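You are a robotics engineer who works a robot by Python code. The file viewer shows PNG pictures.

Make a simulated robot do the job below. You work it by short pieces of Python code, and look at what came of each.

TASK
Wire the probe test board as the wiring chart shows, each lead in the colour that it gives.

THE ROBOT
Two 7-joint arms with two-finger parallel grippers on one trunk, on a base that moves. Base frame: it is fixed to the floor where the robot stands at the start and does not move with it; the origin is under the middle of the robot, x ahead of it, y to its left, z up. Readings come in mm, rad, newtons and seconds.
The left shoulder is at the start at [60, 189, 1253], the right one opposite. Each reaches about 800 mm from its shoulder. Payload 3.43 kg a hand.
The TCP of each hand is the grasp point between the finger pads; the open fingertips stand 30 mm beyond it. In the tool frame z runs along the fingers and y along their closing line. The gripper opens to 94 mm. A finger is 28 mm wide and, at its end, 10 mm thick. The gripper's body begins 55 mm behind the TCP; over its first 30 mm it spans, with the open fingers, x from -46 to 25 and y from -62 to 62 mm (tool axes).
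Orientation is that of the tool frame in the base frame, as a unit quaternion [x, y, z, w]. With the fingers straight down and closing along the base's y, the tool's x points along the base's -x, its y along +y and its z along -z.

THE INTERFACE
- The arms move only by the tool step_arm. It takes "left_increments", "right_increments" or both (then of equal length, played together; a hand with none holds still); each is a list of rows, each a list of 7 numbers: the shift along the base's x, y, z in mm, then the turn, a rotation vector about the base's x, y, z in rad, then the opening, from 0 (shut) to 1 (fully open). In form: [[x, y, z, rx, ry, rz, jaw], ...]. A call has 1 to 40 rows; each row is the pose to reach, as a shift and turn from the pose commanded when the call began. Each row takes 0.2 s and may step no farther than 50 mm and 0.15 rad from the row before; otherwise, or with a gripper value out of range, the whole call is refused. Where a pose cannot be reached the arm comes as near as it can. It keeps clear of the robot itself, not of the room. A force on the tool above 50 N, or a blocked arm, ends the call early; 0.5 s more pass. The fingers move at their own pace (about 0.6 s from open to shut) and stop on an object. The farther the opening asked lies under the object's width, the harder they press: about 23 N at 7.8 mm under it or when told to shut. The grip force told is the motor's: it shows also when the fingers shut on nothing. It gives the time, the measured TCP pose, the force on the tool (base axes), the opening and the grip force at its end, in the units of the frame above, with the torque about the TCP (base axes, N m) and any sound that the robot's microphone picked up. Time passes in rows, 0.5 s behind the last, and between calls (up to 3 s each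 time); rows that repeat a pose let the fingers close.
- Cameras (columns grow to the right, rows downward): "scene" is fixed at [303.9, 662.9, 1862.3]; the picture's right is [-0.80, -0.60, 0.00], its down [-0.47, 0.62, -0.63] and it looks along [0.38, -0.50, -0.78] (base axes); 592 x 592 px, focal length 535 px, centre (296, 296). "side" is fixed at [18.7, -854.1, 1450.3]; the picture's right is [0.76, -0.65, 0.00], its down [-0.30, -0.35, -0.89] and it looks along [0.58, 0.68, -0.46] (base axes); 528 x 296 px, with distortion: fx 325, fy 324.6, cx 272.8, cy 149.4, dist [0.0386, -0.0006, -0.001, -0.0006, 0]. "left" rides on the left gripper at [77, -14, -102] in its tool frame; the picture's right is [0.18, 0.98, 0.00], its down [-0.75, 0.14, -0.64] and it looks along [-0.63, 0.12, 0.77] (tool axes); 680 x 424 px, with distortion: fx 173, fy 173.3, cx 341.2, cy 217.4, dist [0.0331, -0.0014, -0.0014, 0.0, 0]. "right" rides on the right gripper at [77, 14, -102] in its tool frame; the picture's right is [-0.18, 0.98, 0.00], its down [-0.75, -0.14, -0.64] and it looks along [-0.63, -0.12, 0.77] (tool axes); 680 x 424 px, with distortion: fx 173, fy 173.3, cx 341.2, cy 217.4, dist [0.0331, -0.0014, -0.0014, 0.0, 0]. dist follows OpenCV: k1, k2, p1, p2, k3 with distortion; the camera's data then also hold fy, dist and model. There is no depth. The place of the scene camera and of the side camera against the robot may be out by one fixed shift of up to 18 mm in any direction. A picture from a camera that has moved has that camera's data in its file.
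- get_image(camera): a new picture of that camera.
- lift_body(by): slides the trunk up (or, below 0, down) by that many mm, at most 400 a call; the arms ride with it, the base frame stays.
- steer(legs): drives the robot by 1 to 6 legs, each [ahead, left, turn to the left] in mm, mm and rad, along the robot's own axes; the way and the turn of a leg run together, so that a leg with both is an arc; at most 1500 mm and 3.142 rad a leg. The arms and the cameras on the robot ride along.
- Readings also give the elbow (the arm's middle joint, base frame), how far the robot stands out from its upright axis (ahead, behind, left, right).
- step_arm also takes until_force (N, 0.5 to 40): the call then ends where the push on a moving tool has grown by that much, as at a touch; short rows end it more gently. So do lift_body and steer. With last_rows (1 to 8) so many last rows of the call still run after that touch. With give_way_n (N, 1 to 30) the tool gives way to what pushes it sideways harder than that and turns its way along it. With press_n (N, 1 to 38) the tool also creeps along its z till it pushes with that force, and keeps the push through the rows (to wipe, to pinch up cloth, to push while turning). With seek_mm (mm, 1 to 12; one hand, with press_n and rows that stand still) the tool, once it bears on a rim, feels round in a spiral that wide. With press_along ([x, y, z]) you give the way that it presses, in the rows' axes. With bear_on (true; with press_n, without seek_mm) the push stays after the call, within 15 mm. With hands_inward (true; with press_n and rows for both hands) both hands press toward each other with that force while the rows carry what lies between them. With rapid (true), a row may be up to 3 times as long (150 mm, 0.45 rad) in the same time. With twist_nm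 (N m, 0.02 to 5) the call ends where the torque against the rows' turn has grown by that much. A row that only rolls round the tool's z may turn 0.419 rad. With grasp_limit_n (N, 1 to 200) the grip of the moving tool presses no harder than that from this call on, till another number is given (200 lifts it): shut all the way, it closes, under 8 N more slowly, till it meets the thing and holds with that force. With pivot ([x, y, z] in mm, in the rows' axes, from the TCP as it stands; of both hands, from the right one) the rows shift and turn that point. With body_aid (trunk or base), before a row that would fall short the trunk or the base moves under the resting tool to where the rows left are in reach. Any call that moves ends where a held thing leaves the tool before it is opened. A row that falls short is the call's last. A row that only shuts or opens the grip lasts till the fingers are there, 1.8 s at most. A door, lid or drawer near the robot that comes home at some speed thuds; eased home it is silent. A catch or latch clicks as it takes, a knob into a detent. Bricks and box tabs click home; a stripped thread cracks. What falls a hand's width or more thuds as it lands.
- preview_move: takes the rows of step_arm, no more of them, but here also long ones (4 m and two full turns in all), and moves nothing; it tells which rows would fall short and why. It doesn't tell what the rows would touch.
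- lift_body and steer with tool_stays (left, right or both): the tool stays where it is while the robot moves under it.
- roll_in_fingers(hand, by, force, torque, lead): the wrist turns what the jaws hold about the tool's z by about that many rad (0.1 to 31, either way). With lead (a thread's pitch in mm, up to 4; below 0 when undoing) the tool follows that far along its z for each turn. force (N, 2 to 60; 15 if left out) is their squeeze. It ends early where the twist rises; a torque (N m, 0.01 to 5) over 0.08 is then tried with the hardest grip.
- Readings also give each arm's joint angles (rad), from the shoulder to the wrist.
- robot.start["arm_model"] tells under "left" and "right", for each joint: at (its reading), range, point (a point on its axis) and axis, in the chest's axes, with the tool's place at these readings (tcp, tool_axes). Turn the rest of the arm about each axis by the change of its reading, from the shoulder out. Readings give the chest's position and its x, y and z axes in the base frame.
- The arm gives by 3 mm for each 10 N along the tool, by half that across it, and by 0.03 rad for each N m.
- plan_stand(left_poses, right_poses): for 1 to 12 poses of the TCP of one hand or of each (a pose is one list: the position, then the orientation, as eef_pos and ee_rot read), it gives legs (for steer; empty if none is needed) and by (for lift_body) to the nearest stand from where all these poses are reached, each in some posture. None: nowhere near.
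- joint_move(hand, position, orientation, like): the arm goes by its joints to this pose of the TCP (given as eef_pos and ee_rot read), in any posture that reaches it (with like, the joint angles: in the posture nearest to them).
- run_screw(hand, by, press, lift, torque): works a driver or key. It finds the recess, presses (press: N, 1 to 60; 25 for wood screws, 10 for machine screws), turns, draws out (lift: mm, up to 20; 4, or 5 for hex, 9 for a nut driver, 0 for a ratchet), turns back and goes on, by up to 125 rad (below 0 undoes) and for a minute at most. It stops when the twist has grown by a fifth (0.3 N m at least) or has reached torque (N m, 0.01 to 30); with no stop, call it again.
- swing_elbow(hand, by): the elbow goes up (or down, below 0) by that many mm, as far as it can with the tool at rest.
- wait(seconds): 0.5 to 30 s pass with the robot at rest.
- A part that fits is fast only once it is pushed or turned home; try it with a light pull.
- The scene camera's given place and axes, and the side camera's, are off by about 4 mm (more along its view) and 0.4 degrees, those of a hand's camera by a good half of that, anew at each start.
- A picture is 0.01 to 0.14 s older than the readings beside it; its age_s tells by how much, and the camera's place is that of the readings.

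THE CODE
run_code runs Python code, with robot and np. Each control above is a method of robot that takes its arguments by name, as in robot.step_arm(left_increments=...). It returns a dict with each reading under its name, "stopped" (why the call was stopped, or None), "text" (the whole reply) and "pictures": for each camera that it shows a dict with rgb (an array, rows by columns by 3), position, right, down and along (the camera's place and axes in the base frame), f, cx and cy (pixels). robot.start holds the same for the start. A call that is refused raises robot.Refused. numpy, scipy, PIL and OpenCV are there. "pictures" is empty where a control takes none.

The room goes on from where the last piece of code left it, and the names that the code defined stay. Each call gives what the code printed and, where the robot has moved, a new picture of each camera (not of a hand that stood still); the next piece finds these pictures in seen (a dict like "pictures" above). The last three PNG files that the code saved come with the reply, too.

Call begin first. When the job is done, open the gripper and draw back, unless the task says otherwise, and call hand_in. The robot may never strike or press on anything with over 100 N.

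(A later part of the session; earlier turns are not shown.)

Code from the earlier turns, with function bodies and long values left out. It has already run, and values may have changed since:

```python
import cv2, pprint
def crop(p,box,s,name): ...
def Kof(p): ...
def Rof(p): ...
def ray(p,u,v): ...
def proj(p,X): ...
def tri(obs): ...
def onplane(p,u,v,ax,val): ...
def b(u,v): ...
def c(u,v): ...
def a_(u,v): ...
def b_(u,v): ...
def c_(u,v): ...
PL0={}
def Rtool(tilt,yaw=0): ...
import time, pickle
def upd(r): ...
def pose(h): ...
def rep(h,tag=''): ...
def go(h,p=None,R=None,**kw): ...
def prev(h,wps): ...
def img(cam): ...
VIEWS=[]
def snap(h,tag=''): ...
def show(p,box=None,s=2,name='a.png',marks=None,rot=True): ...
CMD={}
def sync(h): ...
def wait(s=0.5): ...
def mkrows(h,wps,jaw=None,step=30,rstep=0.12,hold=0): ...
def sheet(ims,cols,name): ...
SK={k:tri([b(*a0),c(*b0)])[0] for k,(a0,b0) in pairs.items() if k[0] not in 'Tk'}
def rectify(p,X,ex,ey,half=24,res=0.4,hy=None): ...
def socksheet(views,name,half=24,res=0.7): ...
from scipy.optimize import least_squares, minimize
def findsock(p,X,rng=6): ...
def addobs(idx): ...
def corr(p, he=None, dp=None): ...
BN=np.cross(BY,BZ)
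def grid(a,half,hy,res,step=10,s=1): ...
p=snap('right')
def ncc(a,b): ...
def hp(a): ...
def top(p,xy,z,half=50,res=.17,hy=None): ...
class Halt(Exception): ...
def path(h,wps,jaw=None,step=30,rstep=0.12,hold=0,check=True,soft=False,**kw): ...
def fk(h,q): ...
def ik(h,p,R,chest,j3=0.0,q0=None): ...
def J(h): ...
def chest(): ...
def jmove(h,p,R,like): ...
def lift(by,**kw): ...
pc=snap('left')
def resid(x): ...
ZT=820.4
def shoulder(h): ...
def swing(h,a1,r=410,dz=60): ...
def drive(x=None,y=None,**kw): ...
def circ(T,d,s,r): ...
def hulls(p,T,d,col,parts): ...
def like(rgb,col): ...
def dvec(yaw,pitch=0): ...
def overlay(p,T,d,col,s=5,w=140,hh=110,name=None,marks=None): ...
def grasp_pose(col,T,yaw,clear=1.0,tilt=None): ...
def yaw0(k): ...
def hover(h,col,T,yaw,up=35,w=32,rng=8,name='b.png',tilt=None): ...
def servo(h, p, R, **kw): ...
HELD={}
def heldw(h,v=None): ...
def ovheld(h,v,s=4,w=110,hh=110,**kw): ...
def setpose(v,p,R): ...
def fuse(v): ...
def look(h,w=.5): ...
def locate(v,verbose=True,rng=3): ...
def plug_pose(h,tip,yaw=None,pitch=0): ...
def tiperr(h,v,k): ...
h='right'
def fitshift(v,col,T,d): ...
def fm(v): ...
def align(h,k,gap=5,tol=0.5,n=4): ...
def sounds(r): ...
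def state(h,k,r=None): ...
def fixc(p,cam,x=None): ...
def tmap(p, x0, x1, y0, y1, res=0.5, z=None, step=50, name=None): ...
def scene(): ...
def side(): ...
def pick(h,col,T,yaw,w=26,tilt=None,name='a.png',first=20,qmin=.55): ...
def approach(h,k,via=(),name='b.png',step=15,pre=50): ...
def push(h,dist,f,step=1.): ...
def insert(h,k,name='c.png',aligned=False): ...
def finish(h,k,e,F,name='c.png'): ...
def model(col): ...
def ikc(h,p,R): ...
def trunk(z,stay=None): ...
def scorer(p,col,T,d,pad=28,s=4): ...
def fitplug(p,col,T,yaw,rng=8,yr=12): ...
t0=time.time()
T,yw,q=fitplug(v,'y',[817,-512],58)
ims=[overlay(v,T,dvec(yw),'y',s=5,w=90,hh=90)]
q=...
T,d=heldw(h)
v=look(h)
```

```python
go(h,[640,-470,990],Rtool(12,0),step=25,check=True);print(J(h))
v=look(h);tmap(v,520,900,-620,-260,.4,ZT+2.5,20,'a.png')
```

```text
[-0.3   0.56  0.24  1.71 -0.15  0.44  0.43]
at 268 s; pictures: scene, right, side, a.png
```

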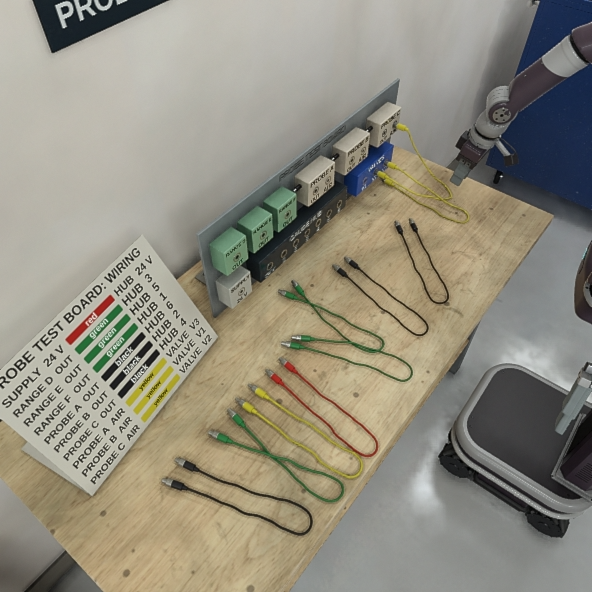

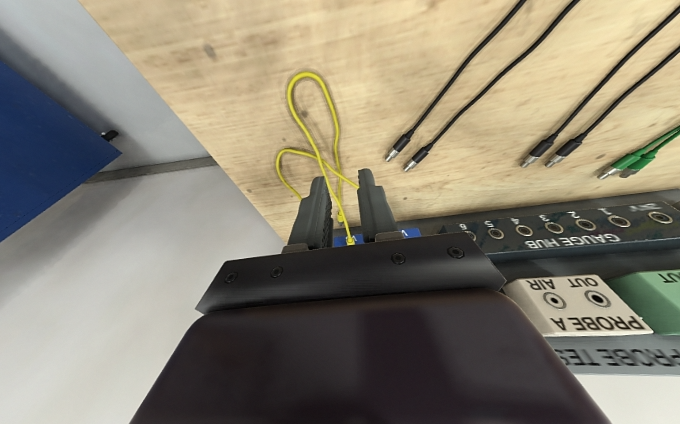

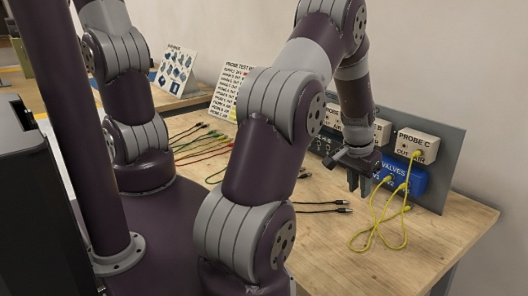

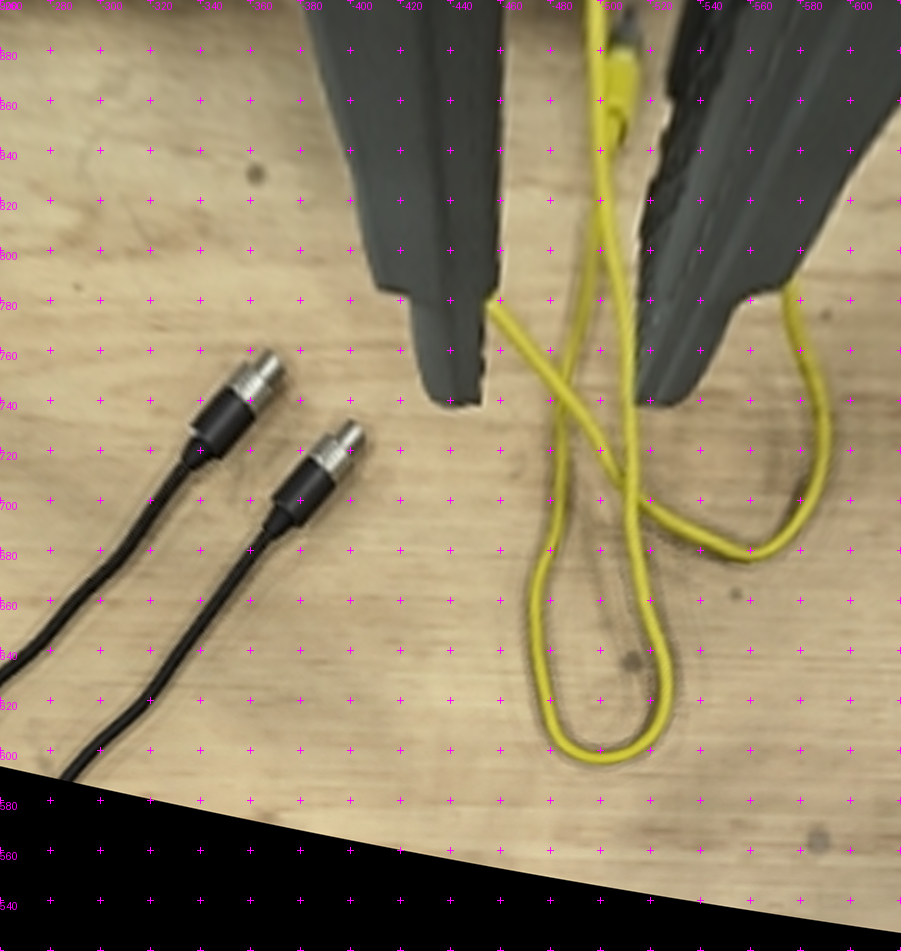

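```python
_pick=pick
def pick(*a,**k):
    k.setdefault('qmin',.35);return _pick(*a,**k)
go(h,[640,-520,1080],Rtool(25,0),step=25)
drive(y=-110);trunk(1020)
print(pose(h)[0],J(h));print(ikc(h,*grasp_pose('k',[758,-370],-40)))
T,yw=hover(h,'k',[757,-370,828],-40)
```

```text
base [142.3, -113.2, -0.003]
[ 638.8 -231.9  931.9] [-0.2   0.26  0.25  1.9  -0.29  0.3   0.45]
(array([-0.03,  0.69,  0.25,  1.45, -0.62,  0.51,  1.24]), np.float64(0.0))
fit [ 751.96 -371.79  827.3 ] -41.5 0.78 J [-0.03  0.6   0.26  1.44 -0.53  0.58  1.14]
at 278 s; pictures: scene, right, left, side, b.png
```

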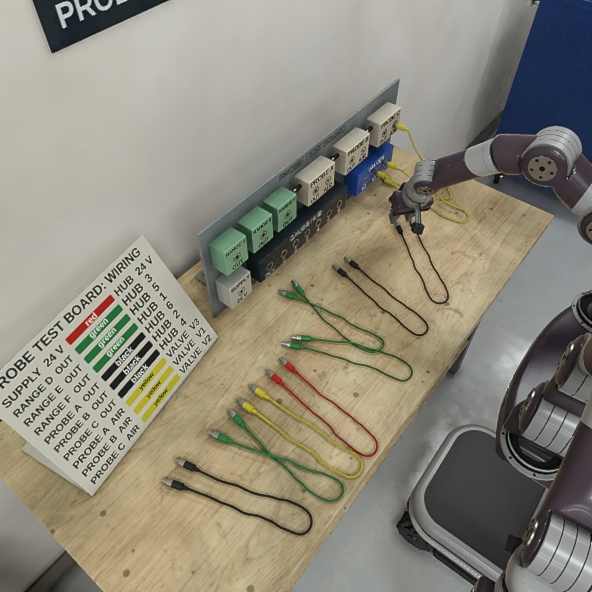

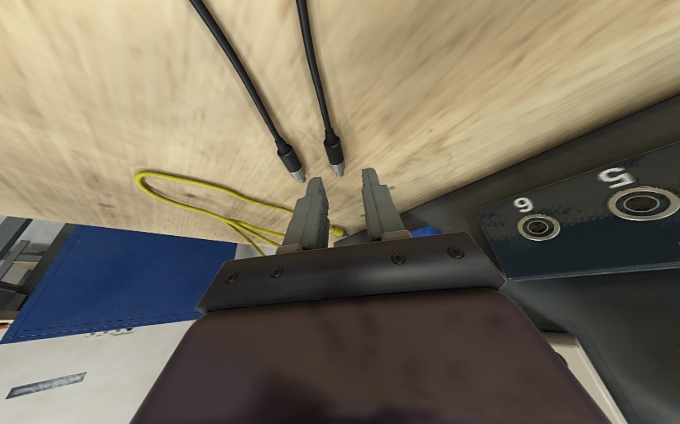

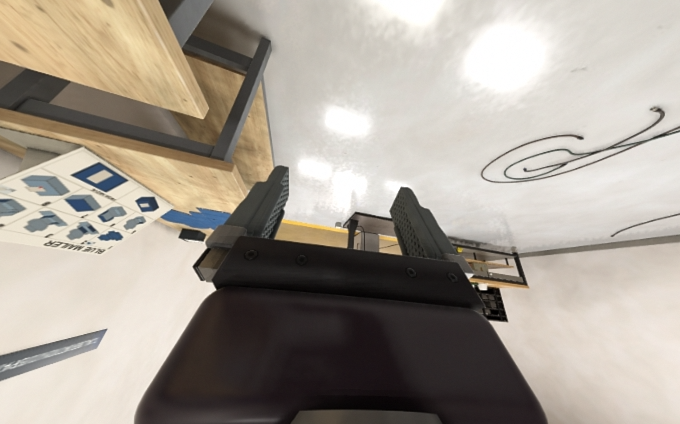

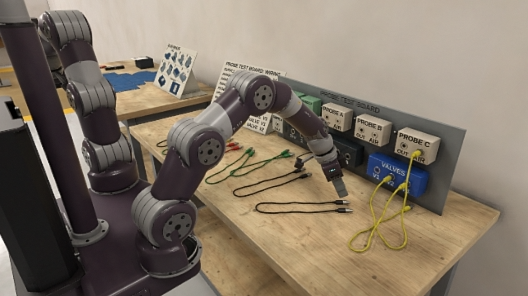

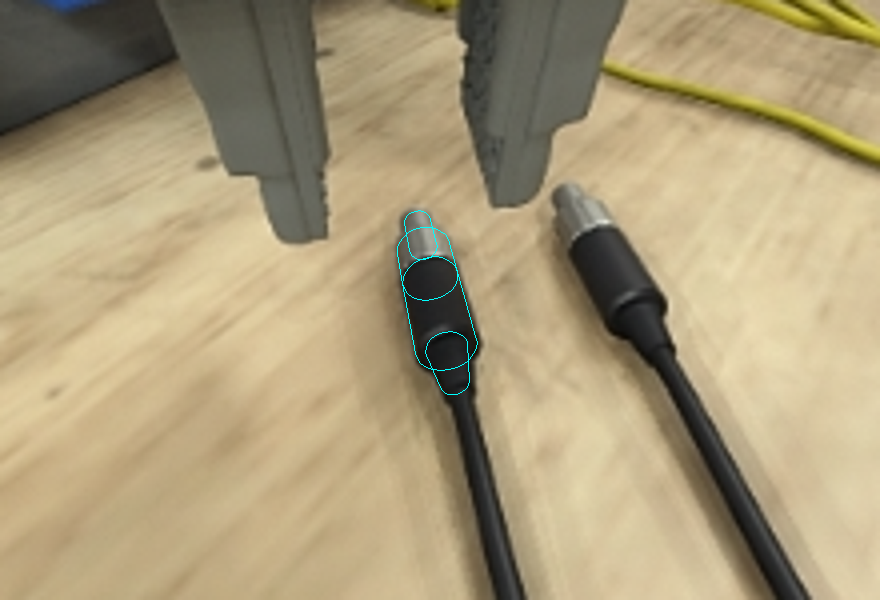

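```python
pick(h,'k',T,yw)
T,d=heldw(h)
approach(h,'H6',[plug_pose(h,[760,-310,900],-20)])
print(prev(h,[plug_pose(h,SK['H6']+BN*30)]))
```

```text
fit [ 751.97 -372.55  827.3 ] -41.9 0.76
touch True off [ 0.17  0.94 -0.76] [0.09, -0.19, -0.05]
width 13.4 13.3 F [-0.08, 0.14, -0.43] held [-23.99   0.35  39.12] J [-0.04  0.6   0.28  1.44 -0.57  0.58  1.22]
locate ['Co', 'H1', 'H2', 'H3', 'H4', 'H5', 'V1'] [-0.1  -0.5  -0.93] res 0.1
(array([-20.08,   0.61,  -1.69]), array([-0.02,  0.07])) J [-0.09  0.84  0.06  1.11 -0.08  0.69  0.16] F [-0.1, -0.14, -0.39] w 13.3
every row is in reach
at 292 s; pictures: scene, right, side, a.png, b.png
```

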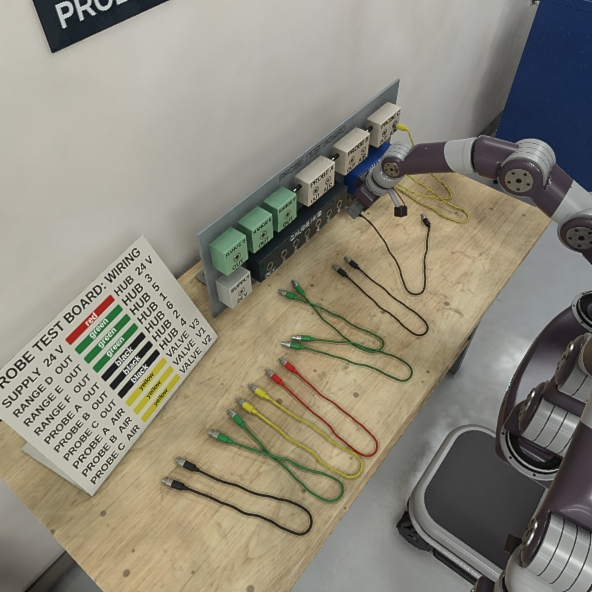

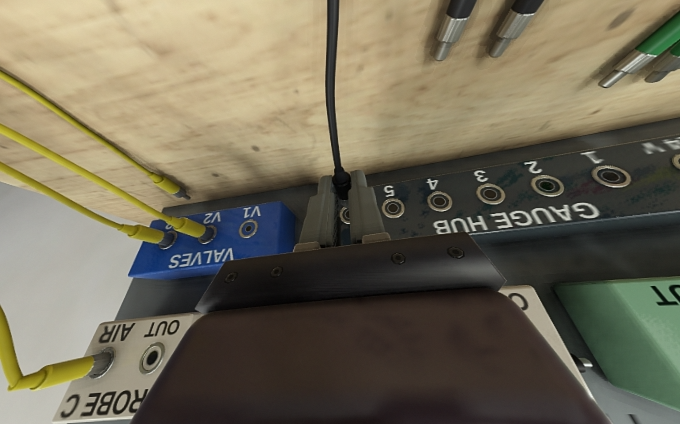

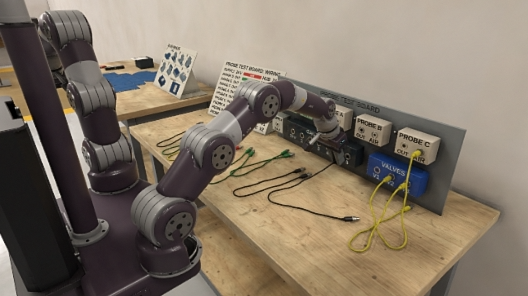

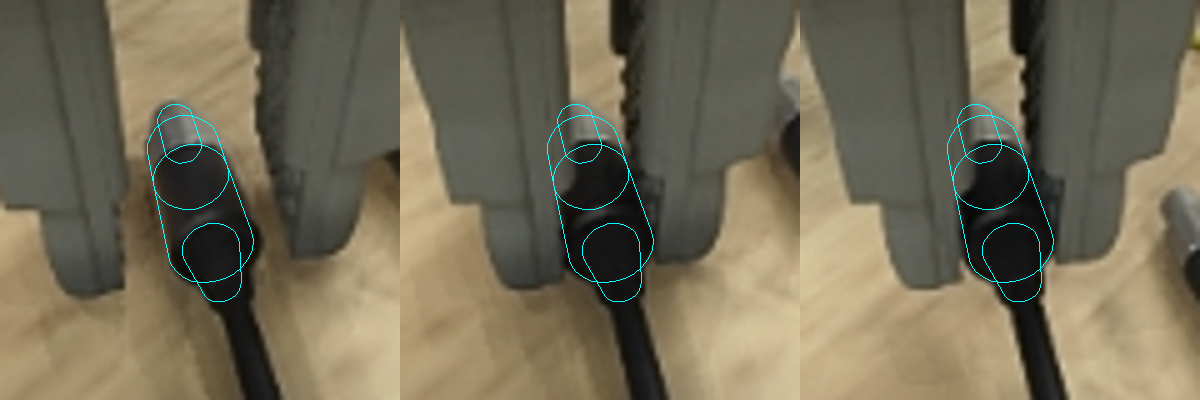

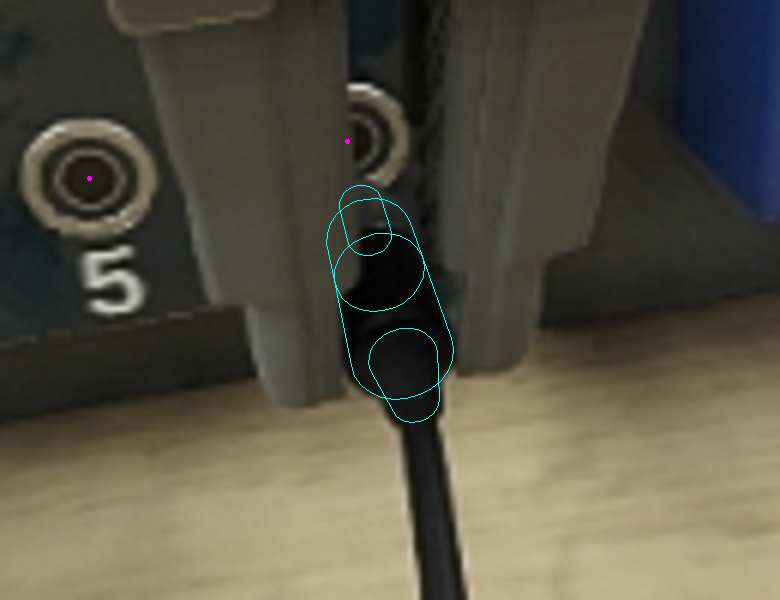

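```python
def model(col):
    if col=='y': return dict(tip=[(0,2.6),(12,2.6)],nut=[(12,7.3),(22.5,7.3)],body=[(22.5,7.3),(43,7.3)],boot=[(43,5.1),(52,3.3)],R=7.5,ins=12,corner=39)
    return dict(tip=[(0,3.8),(10.5,3.8)],nut=[(10.5,7.2),(21,7.2)],body=[(21,7.2),(41.5,7.2)],boot=[(41.5,5.0),(50.5,3.2)],R=7.5,ins=10,corner=37.5)
HELD[h]['T']=HELD[h]['T']+Rtool(25).inv().apply([0,0,.5])
insert(h,'H6')
path(h,[(CMD[h][0]+[-40,0,10],None),([660,-380,940],Rtool(20,-20))],step=25)
tmap(scene(),420,900,-680,200,.8,ZT+4,50,'a.png')
```

```text
err [-20.09   0.58  -1.21] ang [-0.02  0.07]
err [-4.33 -1.27  0.33] ang [-0.01  0.11]
err [-5.81 -0.03  0.89] ang [-0.01  0.1 ]
err [-5.55  0.15 -0.2 ] ang [-0.01  0.1 ]
first [ 4.49 -0.16  0.15] [-1.28 -0.09 -1.29] []
home [10.64 -0.23 -0.06] [-6.72 -1.32 -1.05] ['heard: snap'] True
pull [10.68 -0.17  0.04] [ 3.98 -1.81 -2.11] []
again [10.63 -0.29  0.  ] [-2.8  -1.7  -0.99] []
released H6 []
at 316 s; pictures: scene, right, side, c.png, a.png
```

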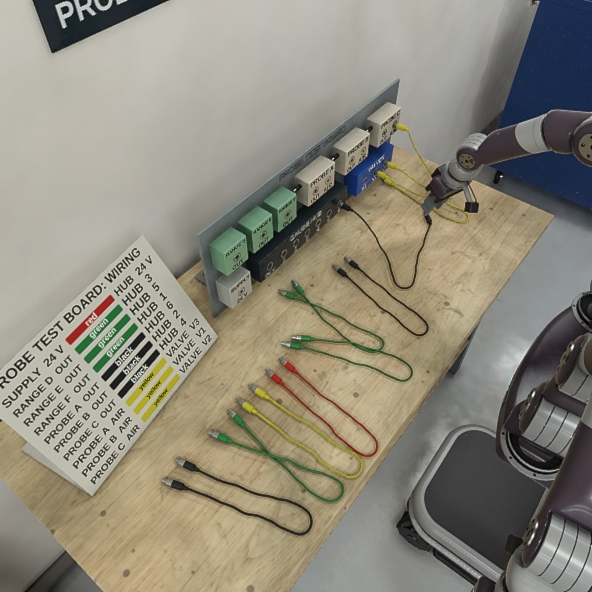

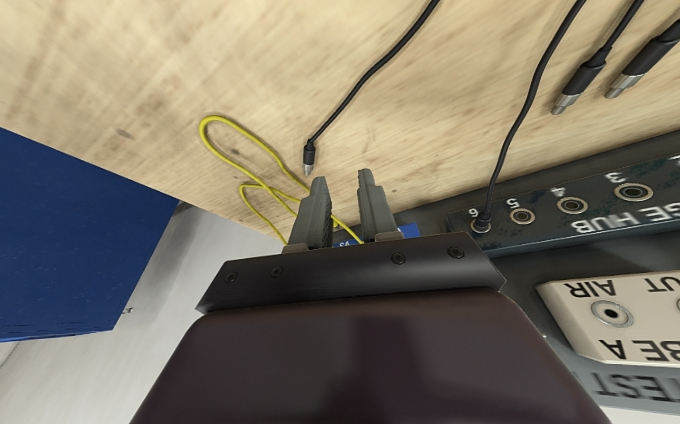

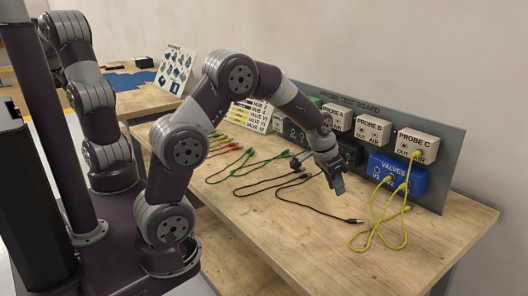

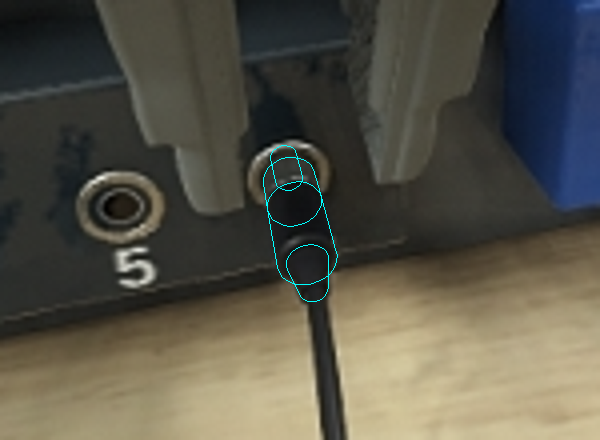

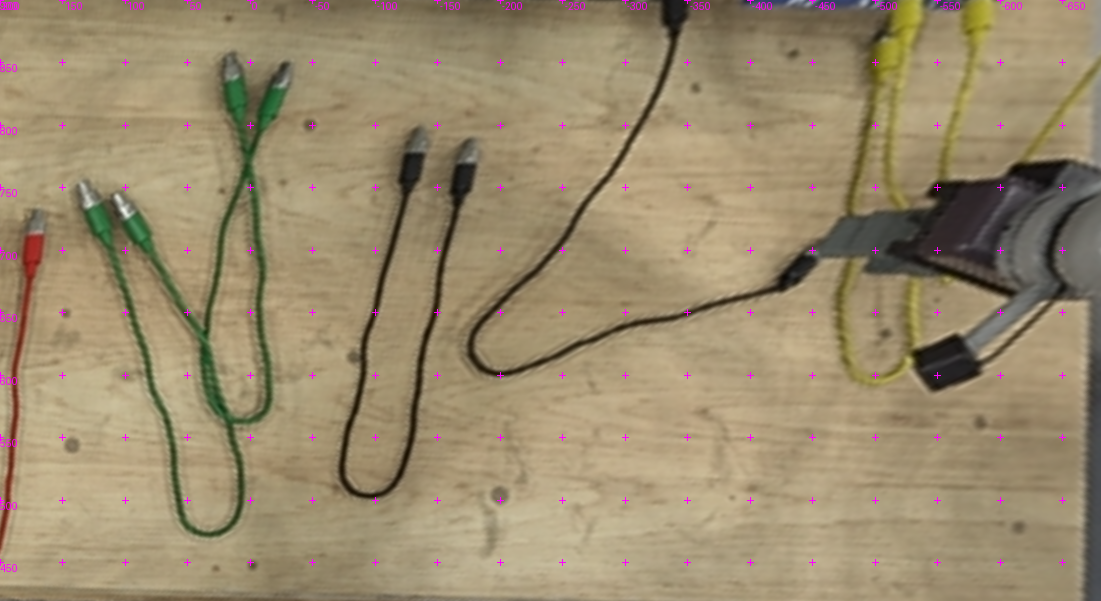

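```python
def place(h,tip,yaw):
    z=ZT+7.5
    path(h,[plug_pose(h,[tip[0],tip[1],z+30],yaw),plug_pose(h,[tip[0],tip[1],z+8],yaw)],step=12)
    r=go(h,CMD[h][0]+[0,0,-14],step=1.2,until_force=2.5,soft=True,check=False)
    go(h,jaw=26/94,hold=2,check=False);go(h,CMD[h][0]+[0,0,45],step=10,check=False)
drive(x=70,y=-110,tool_stays='right');trunk(990,'right')
print(ikc(h,*grasp_pose('k',[703,-455],-40)),ikc(h,*grasp_pose('k',[600,-400],-40)))
T,yw=hover(h,'k',[703,-455,828],-40,name='b.png')
pick(h,'k',T,yw)
place(h,[595,-395],-35)
go(h,[620,-330,1000],Rtool(25,0),step=25)
tmap(scene(),420,900,-680,200,.8,ZT+4,50,'a.png')
```

```text
base [71.1, -112.1, -0.001]
(array([ 0.15,  0.74,  0.12,  1.4 , -0.44,  0.54,  0.89]), np.float64(0.0)) (array([ 0.05,  0.48,  0.12,  1.94, -0.84,  0.35,  1.41]), np.float64(0.0))
fit [ 706.72 -456.86  827.9 ] -42.8 0.8 J [ 0.15  0.65  0.19  1.32 -0.38  0.63  0.81]
fit [ 706.69 -454.83  827.9 ] -43.0 0.78
touch True off [ 1.55  0.37 -0.41] [0.07, 0.24, -0.51]
width 13.6 13.6 F [-0.09, 0.04, 0.02] held [-24.33   0.35  38.51] J [ 0.13  0.69  0.19  1.28 -0.41  0.67  0.9 ]
at 343 s; pictures: scene, right, left, side, b.png, a.png
```

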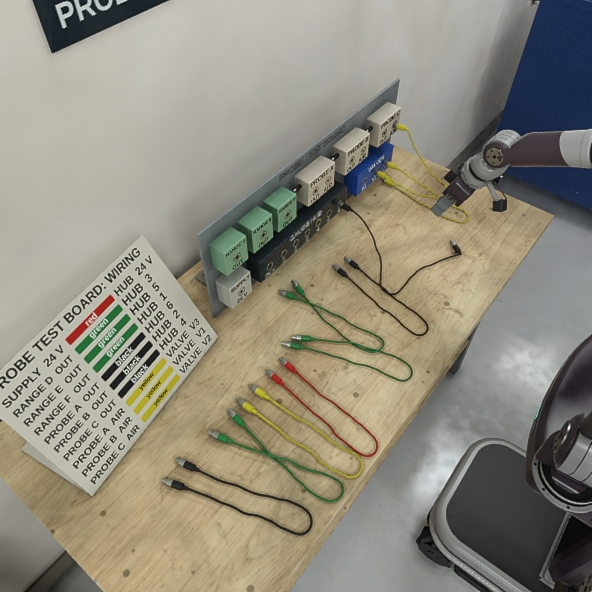

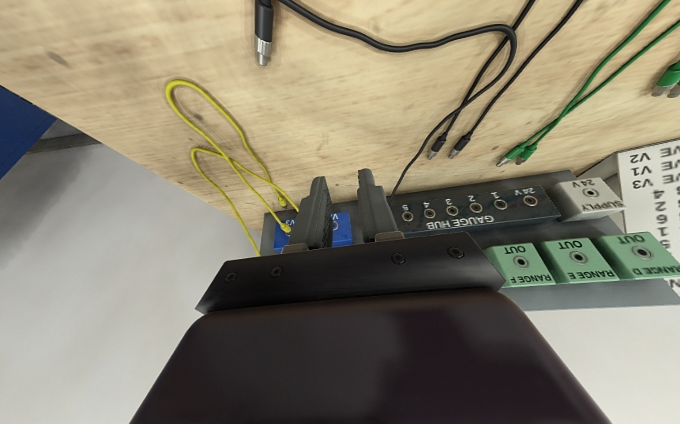

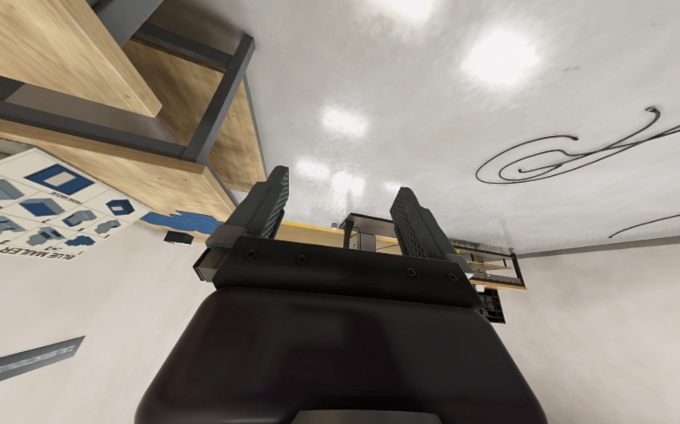

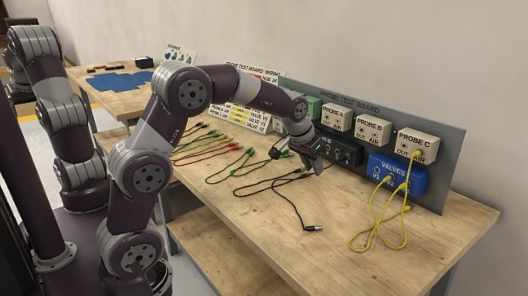

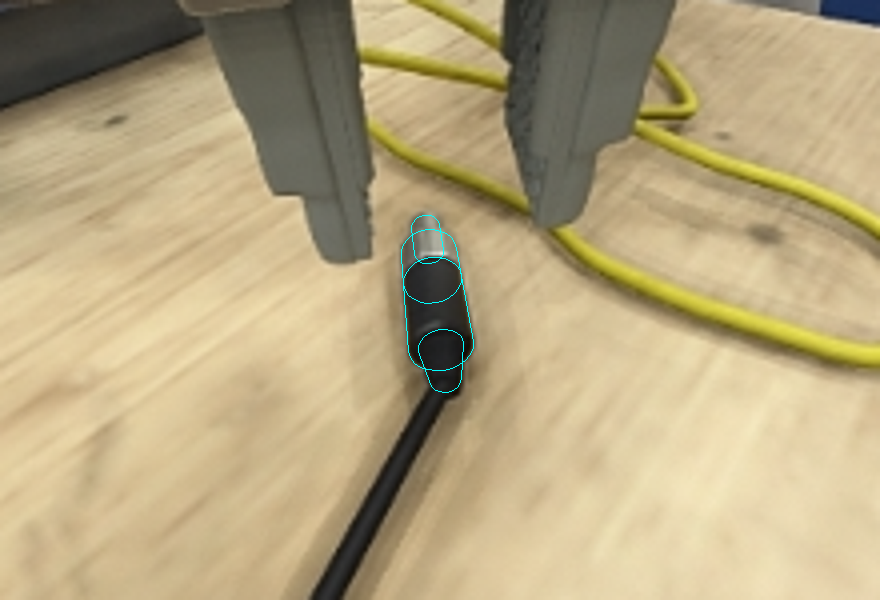

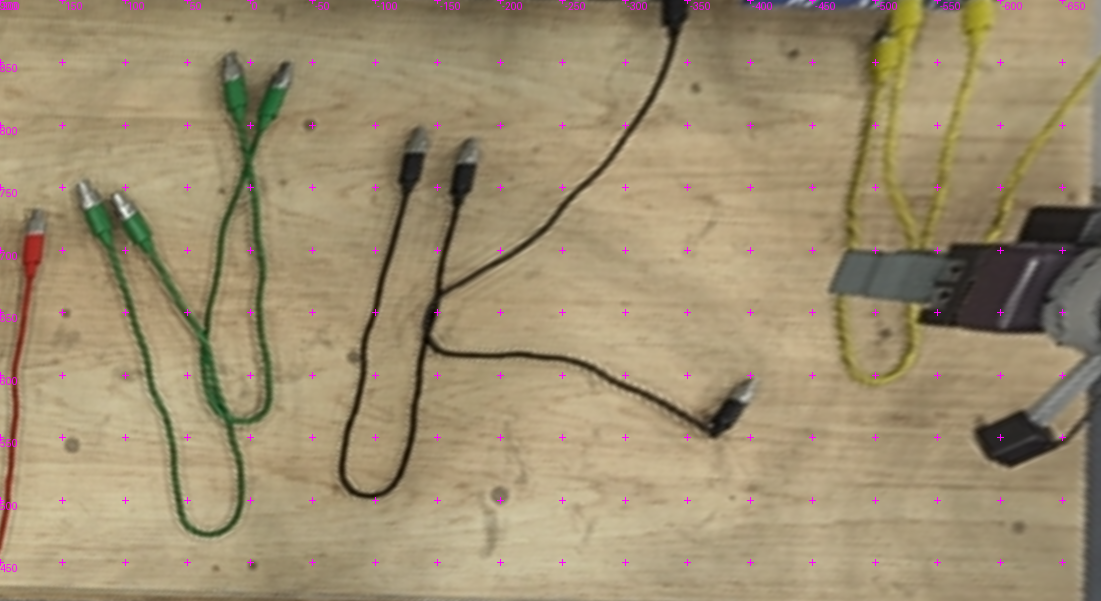

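```python
swing('left',5,dz=30)
drive(x=120,y=170);trunk(980)
print(pose('left')[0],pose('right')[0])
go('right',[600,0,1000],Rtool(25,0),step=25)
h='left'
T,yw=hover(h,'y',[742,305,828],1)
pick(h,'y',T,yw)
H=HELD[h]
sheet([overlay(x,*heldw(h,x),'y',s=8,w=80,hh=80,marks=fm(x)) for x in (H['v0'],H['v'])],2,'c.png')
```

```text
base [117.3, 170.0, -0.009]
[ 587.6  390.5 1007.4] [666.4 -48.5 987.3]
fit [740.48 307.77 827.9 ] 0.6 0.46 J [-0.12  0.51  0.2   1.56 -0.14  0.45  0.26]
fit [740.48 306.67 827.9 ] 0.2 0.47
touch True off [ 1.44  0.66 -0.31] [0.08, 0.2, 0.29]
width 13.5 13.5 F [-0.15, 0.12, -0.31] held [-25.02   0.    38.77] J [-0.11  0.5   0.21  1.57 -0.12  0.43  0.21]
at 366 s; pictures: scene, right, left, side, b.png, a.png, c.png
```

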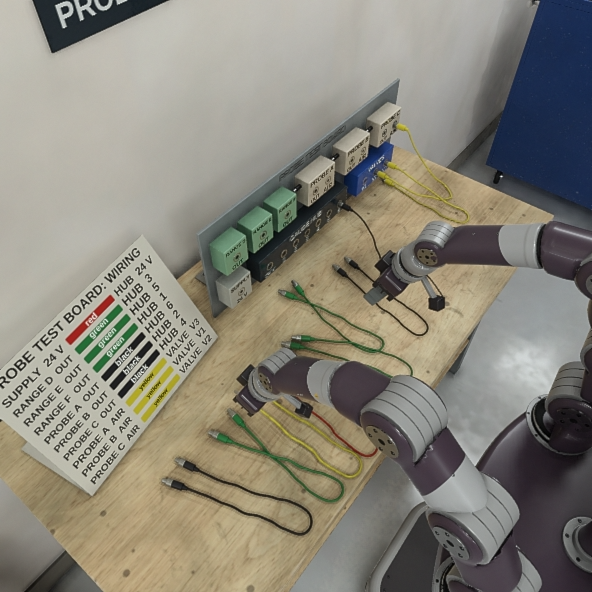

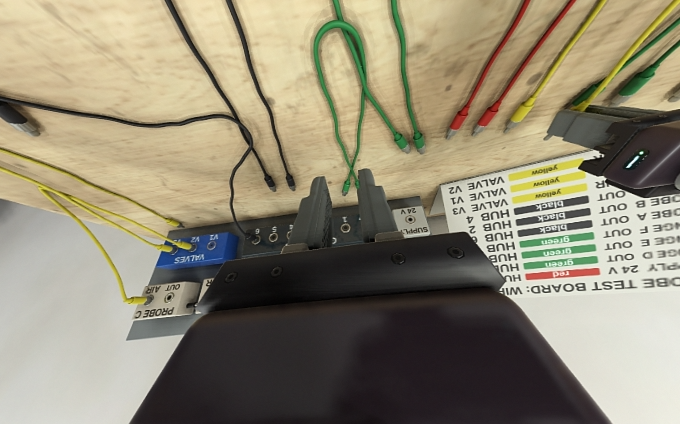

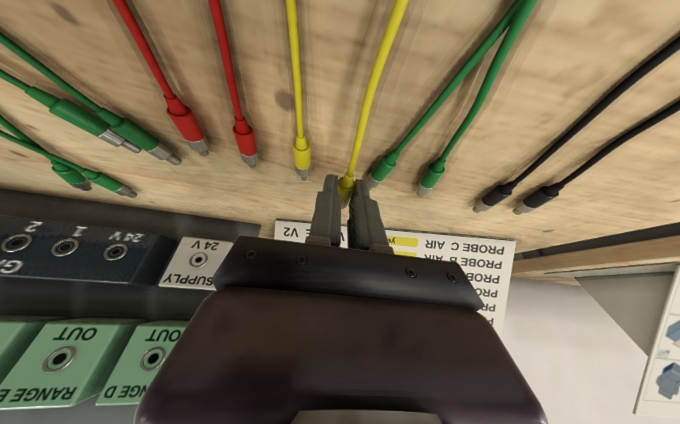

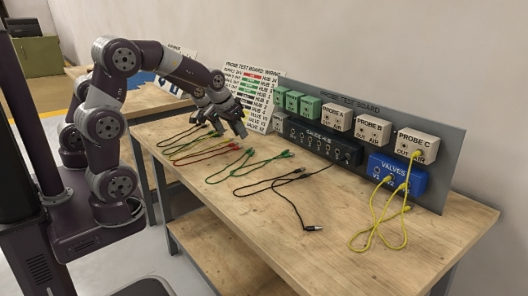

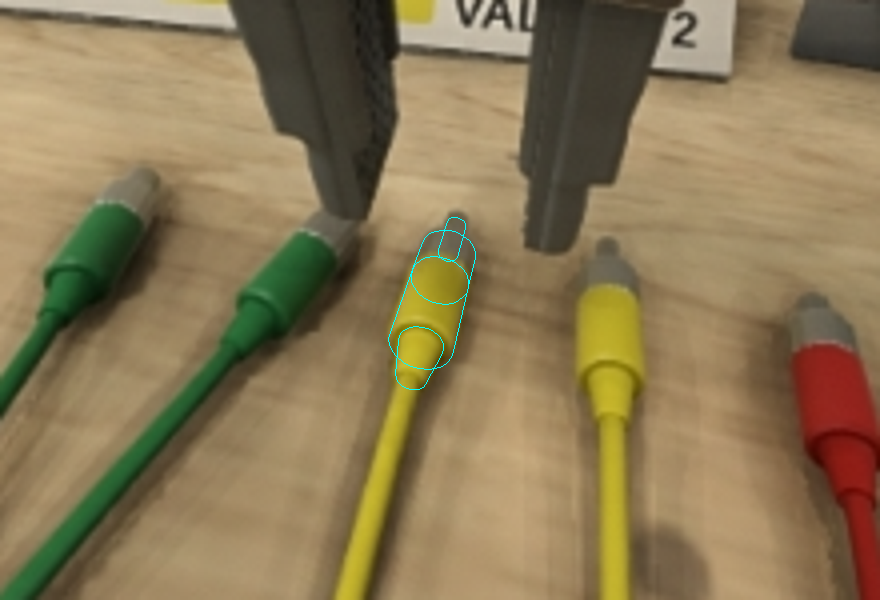

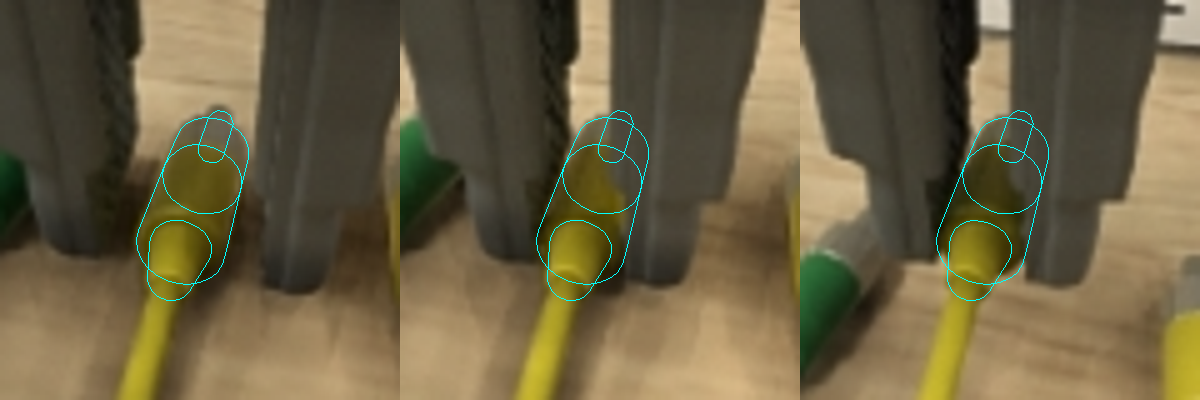

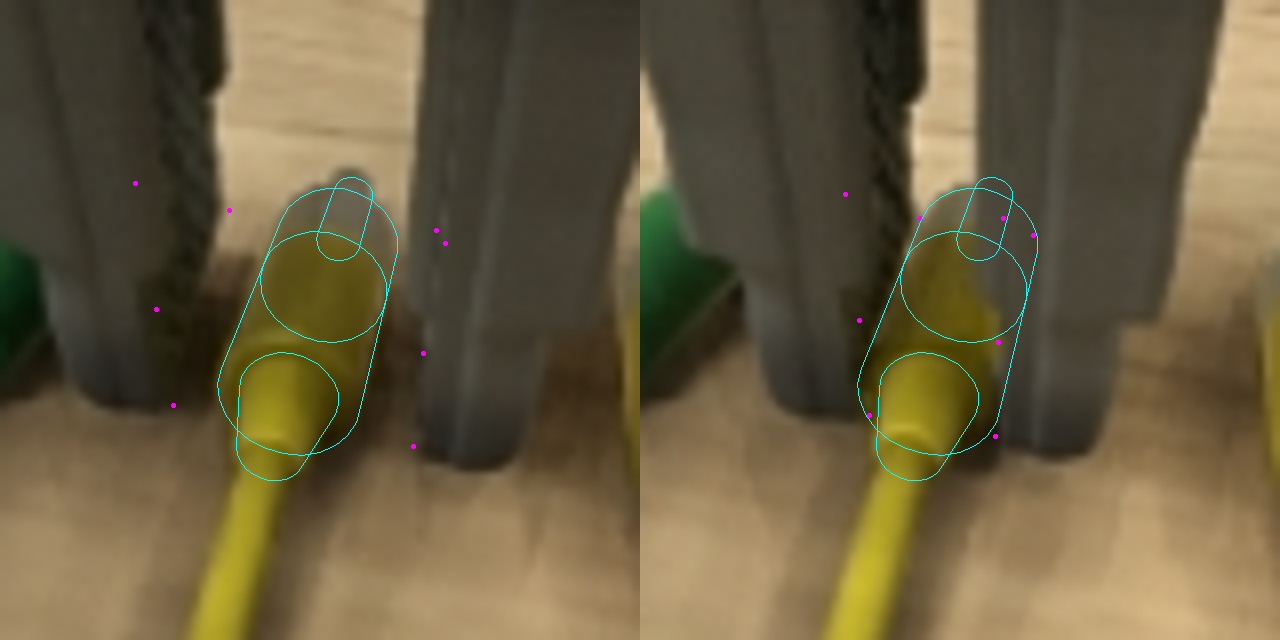

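```python
path('left',[plug_pose('left',[720,330,930],0),plug_pose('left',[670,440,990],0)],step=15)
h='right'
go(h,[670,240,930],Rtool(25,0),step=25);v=look(h);print(J(h))
tmap(v,600,850,130,380,.4,ZT+7.5,20,'a.png')
```

```text
[-0.58  0.59  0.16  1.28 -0.34  0.76  0.78]
at 373 s; pictures: scene, right, left, side, a.png
```

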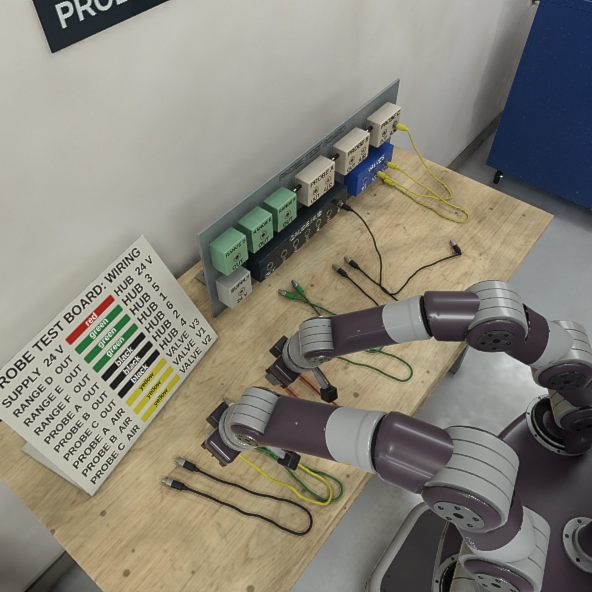

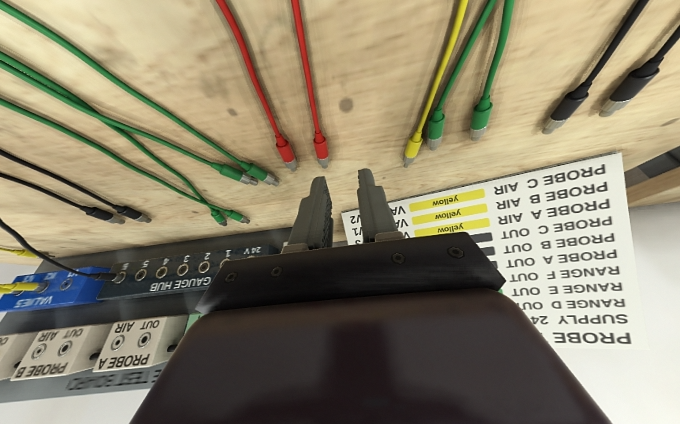

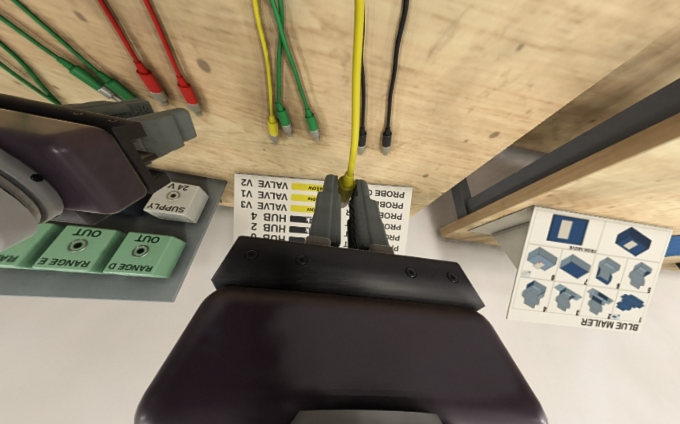

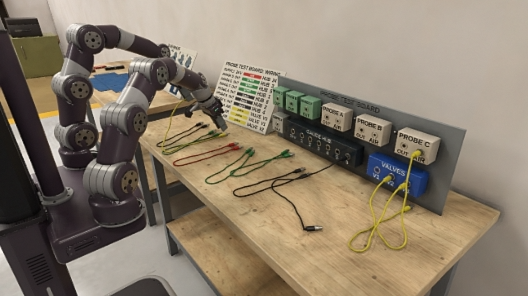

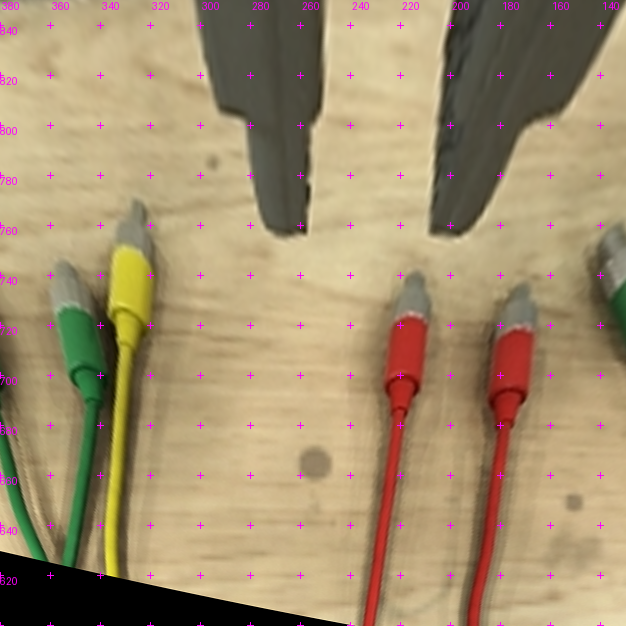

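```python
go('right',[670,170,930],step=25)
path('left',[plug_pose('left',[680,340,1000],0)],step=15)
v=look('right')
tmap(v,600,850,130,380,.4,ZT+7.5,20,'a.png')
```

```text
at 376 s; pictures: scene, right, left, side, a.png
```

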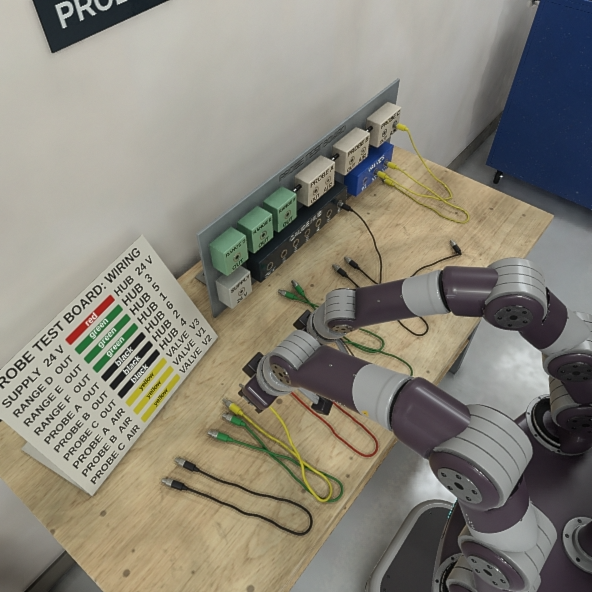

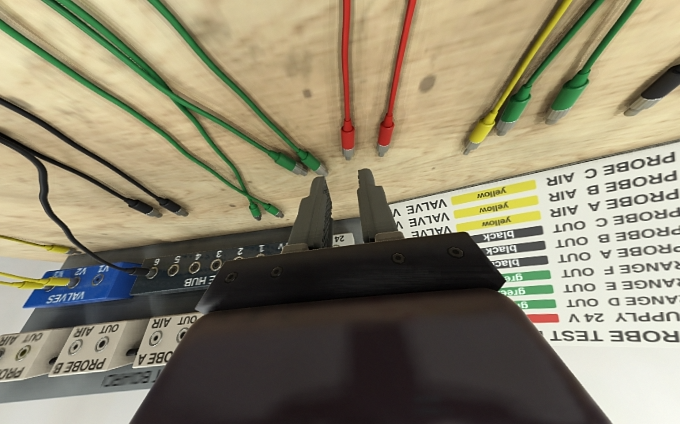

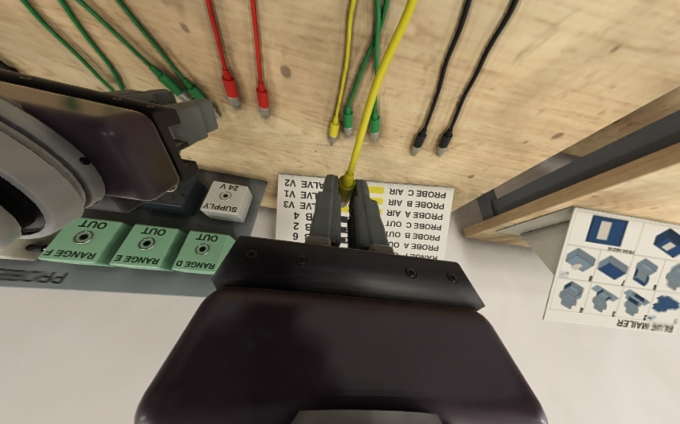

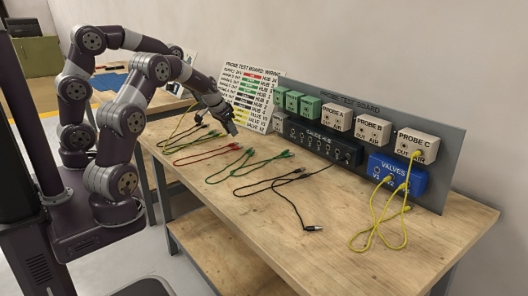

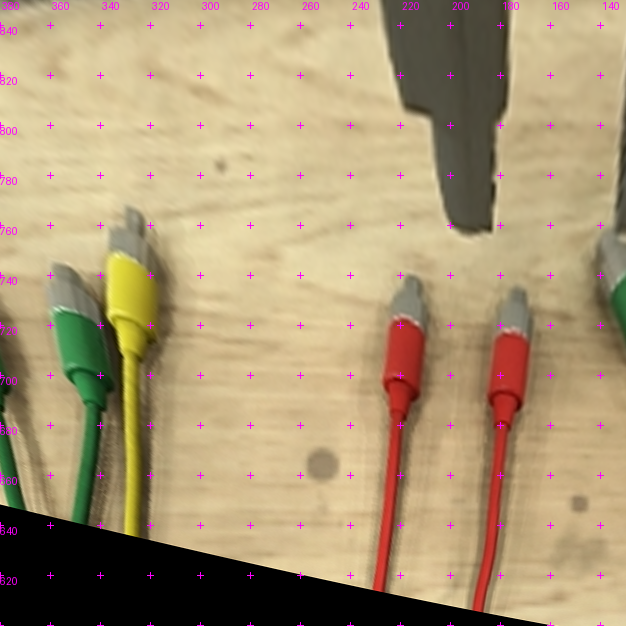

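```python
path('left',[plug_pose('left',[725,360,1010],0)],step=15)
v=look('right');a1=tmap(v,650,850,230,400,.4,ZT+7.5,20)
path('left',[plug_pose('left',[715,490,1000],0)],step=15)
v=look('right');a2=tmap(v,650,850,230,400,.4,ZT+7.5,20)
sheet([a1,a2],2,'a.png')
```

```text
at 382 s; pictures: scene, left, side, a.png
```

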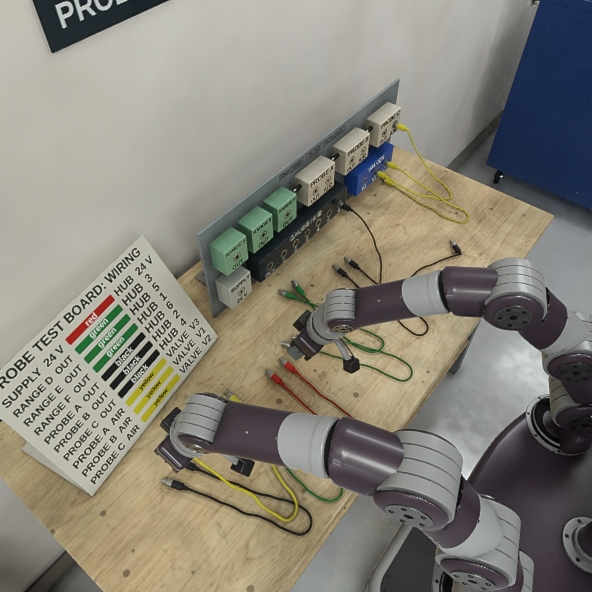

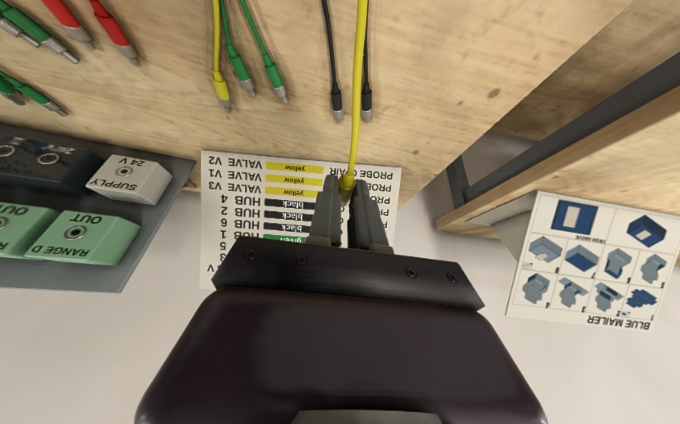

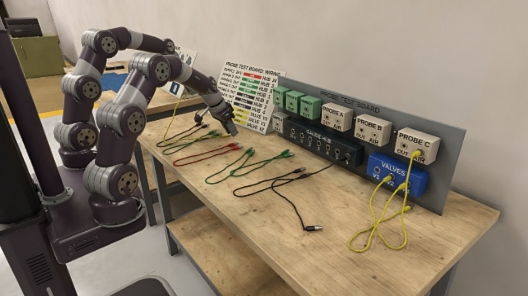

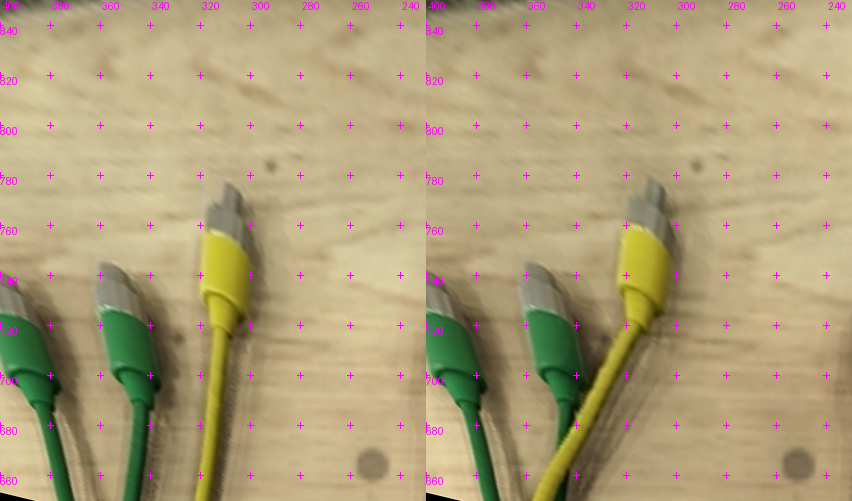

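```python
h='right'
trunk(1030,'both')
go(h,[710,290,910],Rtool(25,-5),step=20)
T,yw=hover(h,'y',[777,309,828],-7)
pick(h,'y',T,yw)
path(h,[plug_pose(h,[720,270,990],0)],step=15)
print(J('left'),J('right'))
```

```text
Traceback (most recent call last):
  File "code46", line 5, in <module>
    T,yw=hover(h,'y',[777,309,828],-7)
         ~~~~~^^^^^^^^^^^^^^^^^^^^^^^^
  File "code18", line 13, in hover
    go(h,p+[0,0,up],R,jaw=w/94,step=25,hold=2);wait(.5);v=corr(snap(h))
    ~~^^^^^^^^^^^^^^^^^^^^^^^^^^^^^^^^^^^^^^^^
  File "code4", line 33, in go
    def go(h,p=None,R=None,**kw): return path(h,[(p,R)],**kw)
                                         ~~~~^^^^^^^^^^^^^^^^
  File "code11", line 9, in path
    if not t.startswith('every row is in reach'): raise Halt(t)
                                                  ^^^^^^^^^^^^^
Halt: right hand would fall short: row 2, 3, 4 (row 2: joint 6 at its end (1 is at the shoulder); short by 9.0 mm and 0.0 rad; another posture of the arm reaches the last pose; with body_aid the robot looks for a place from which the rows are in reach)
at 386 s; pictures: scene, right, side
```

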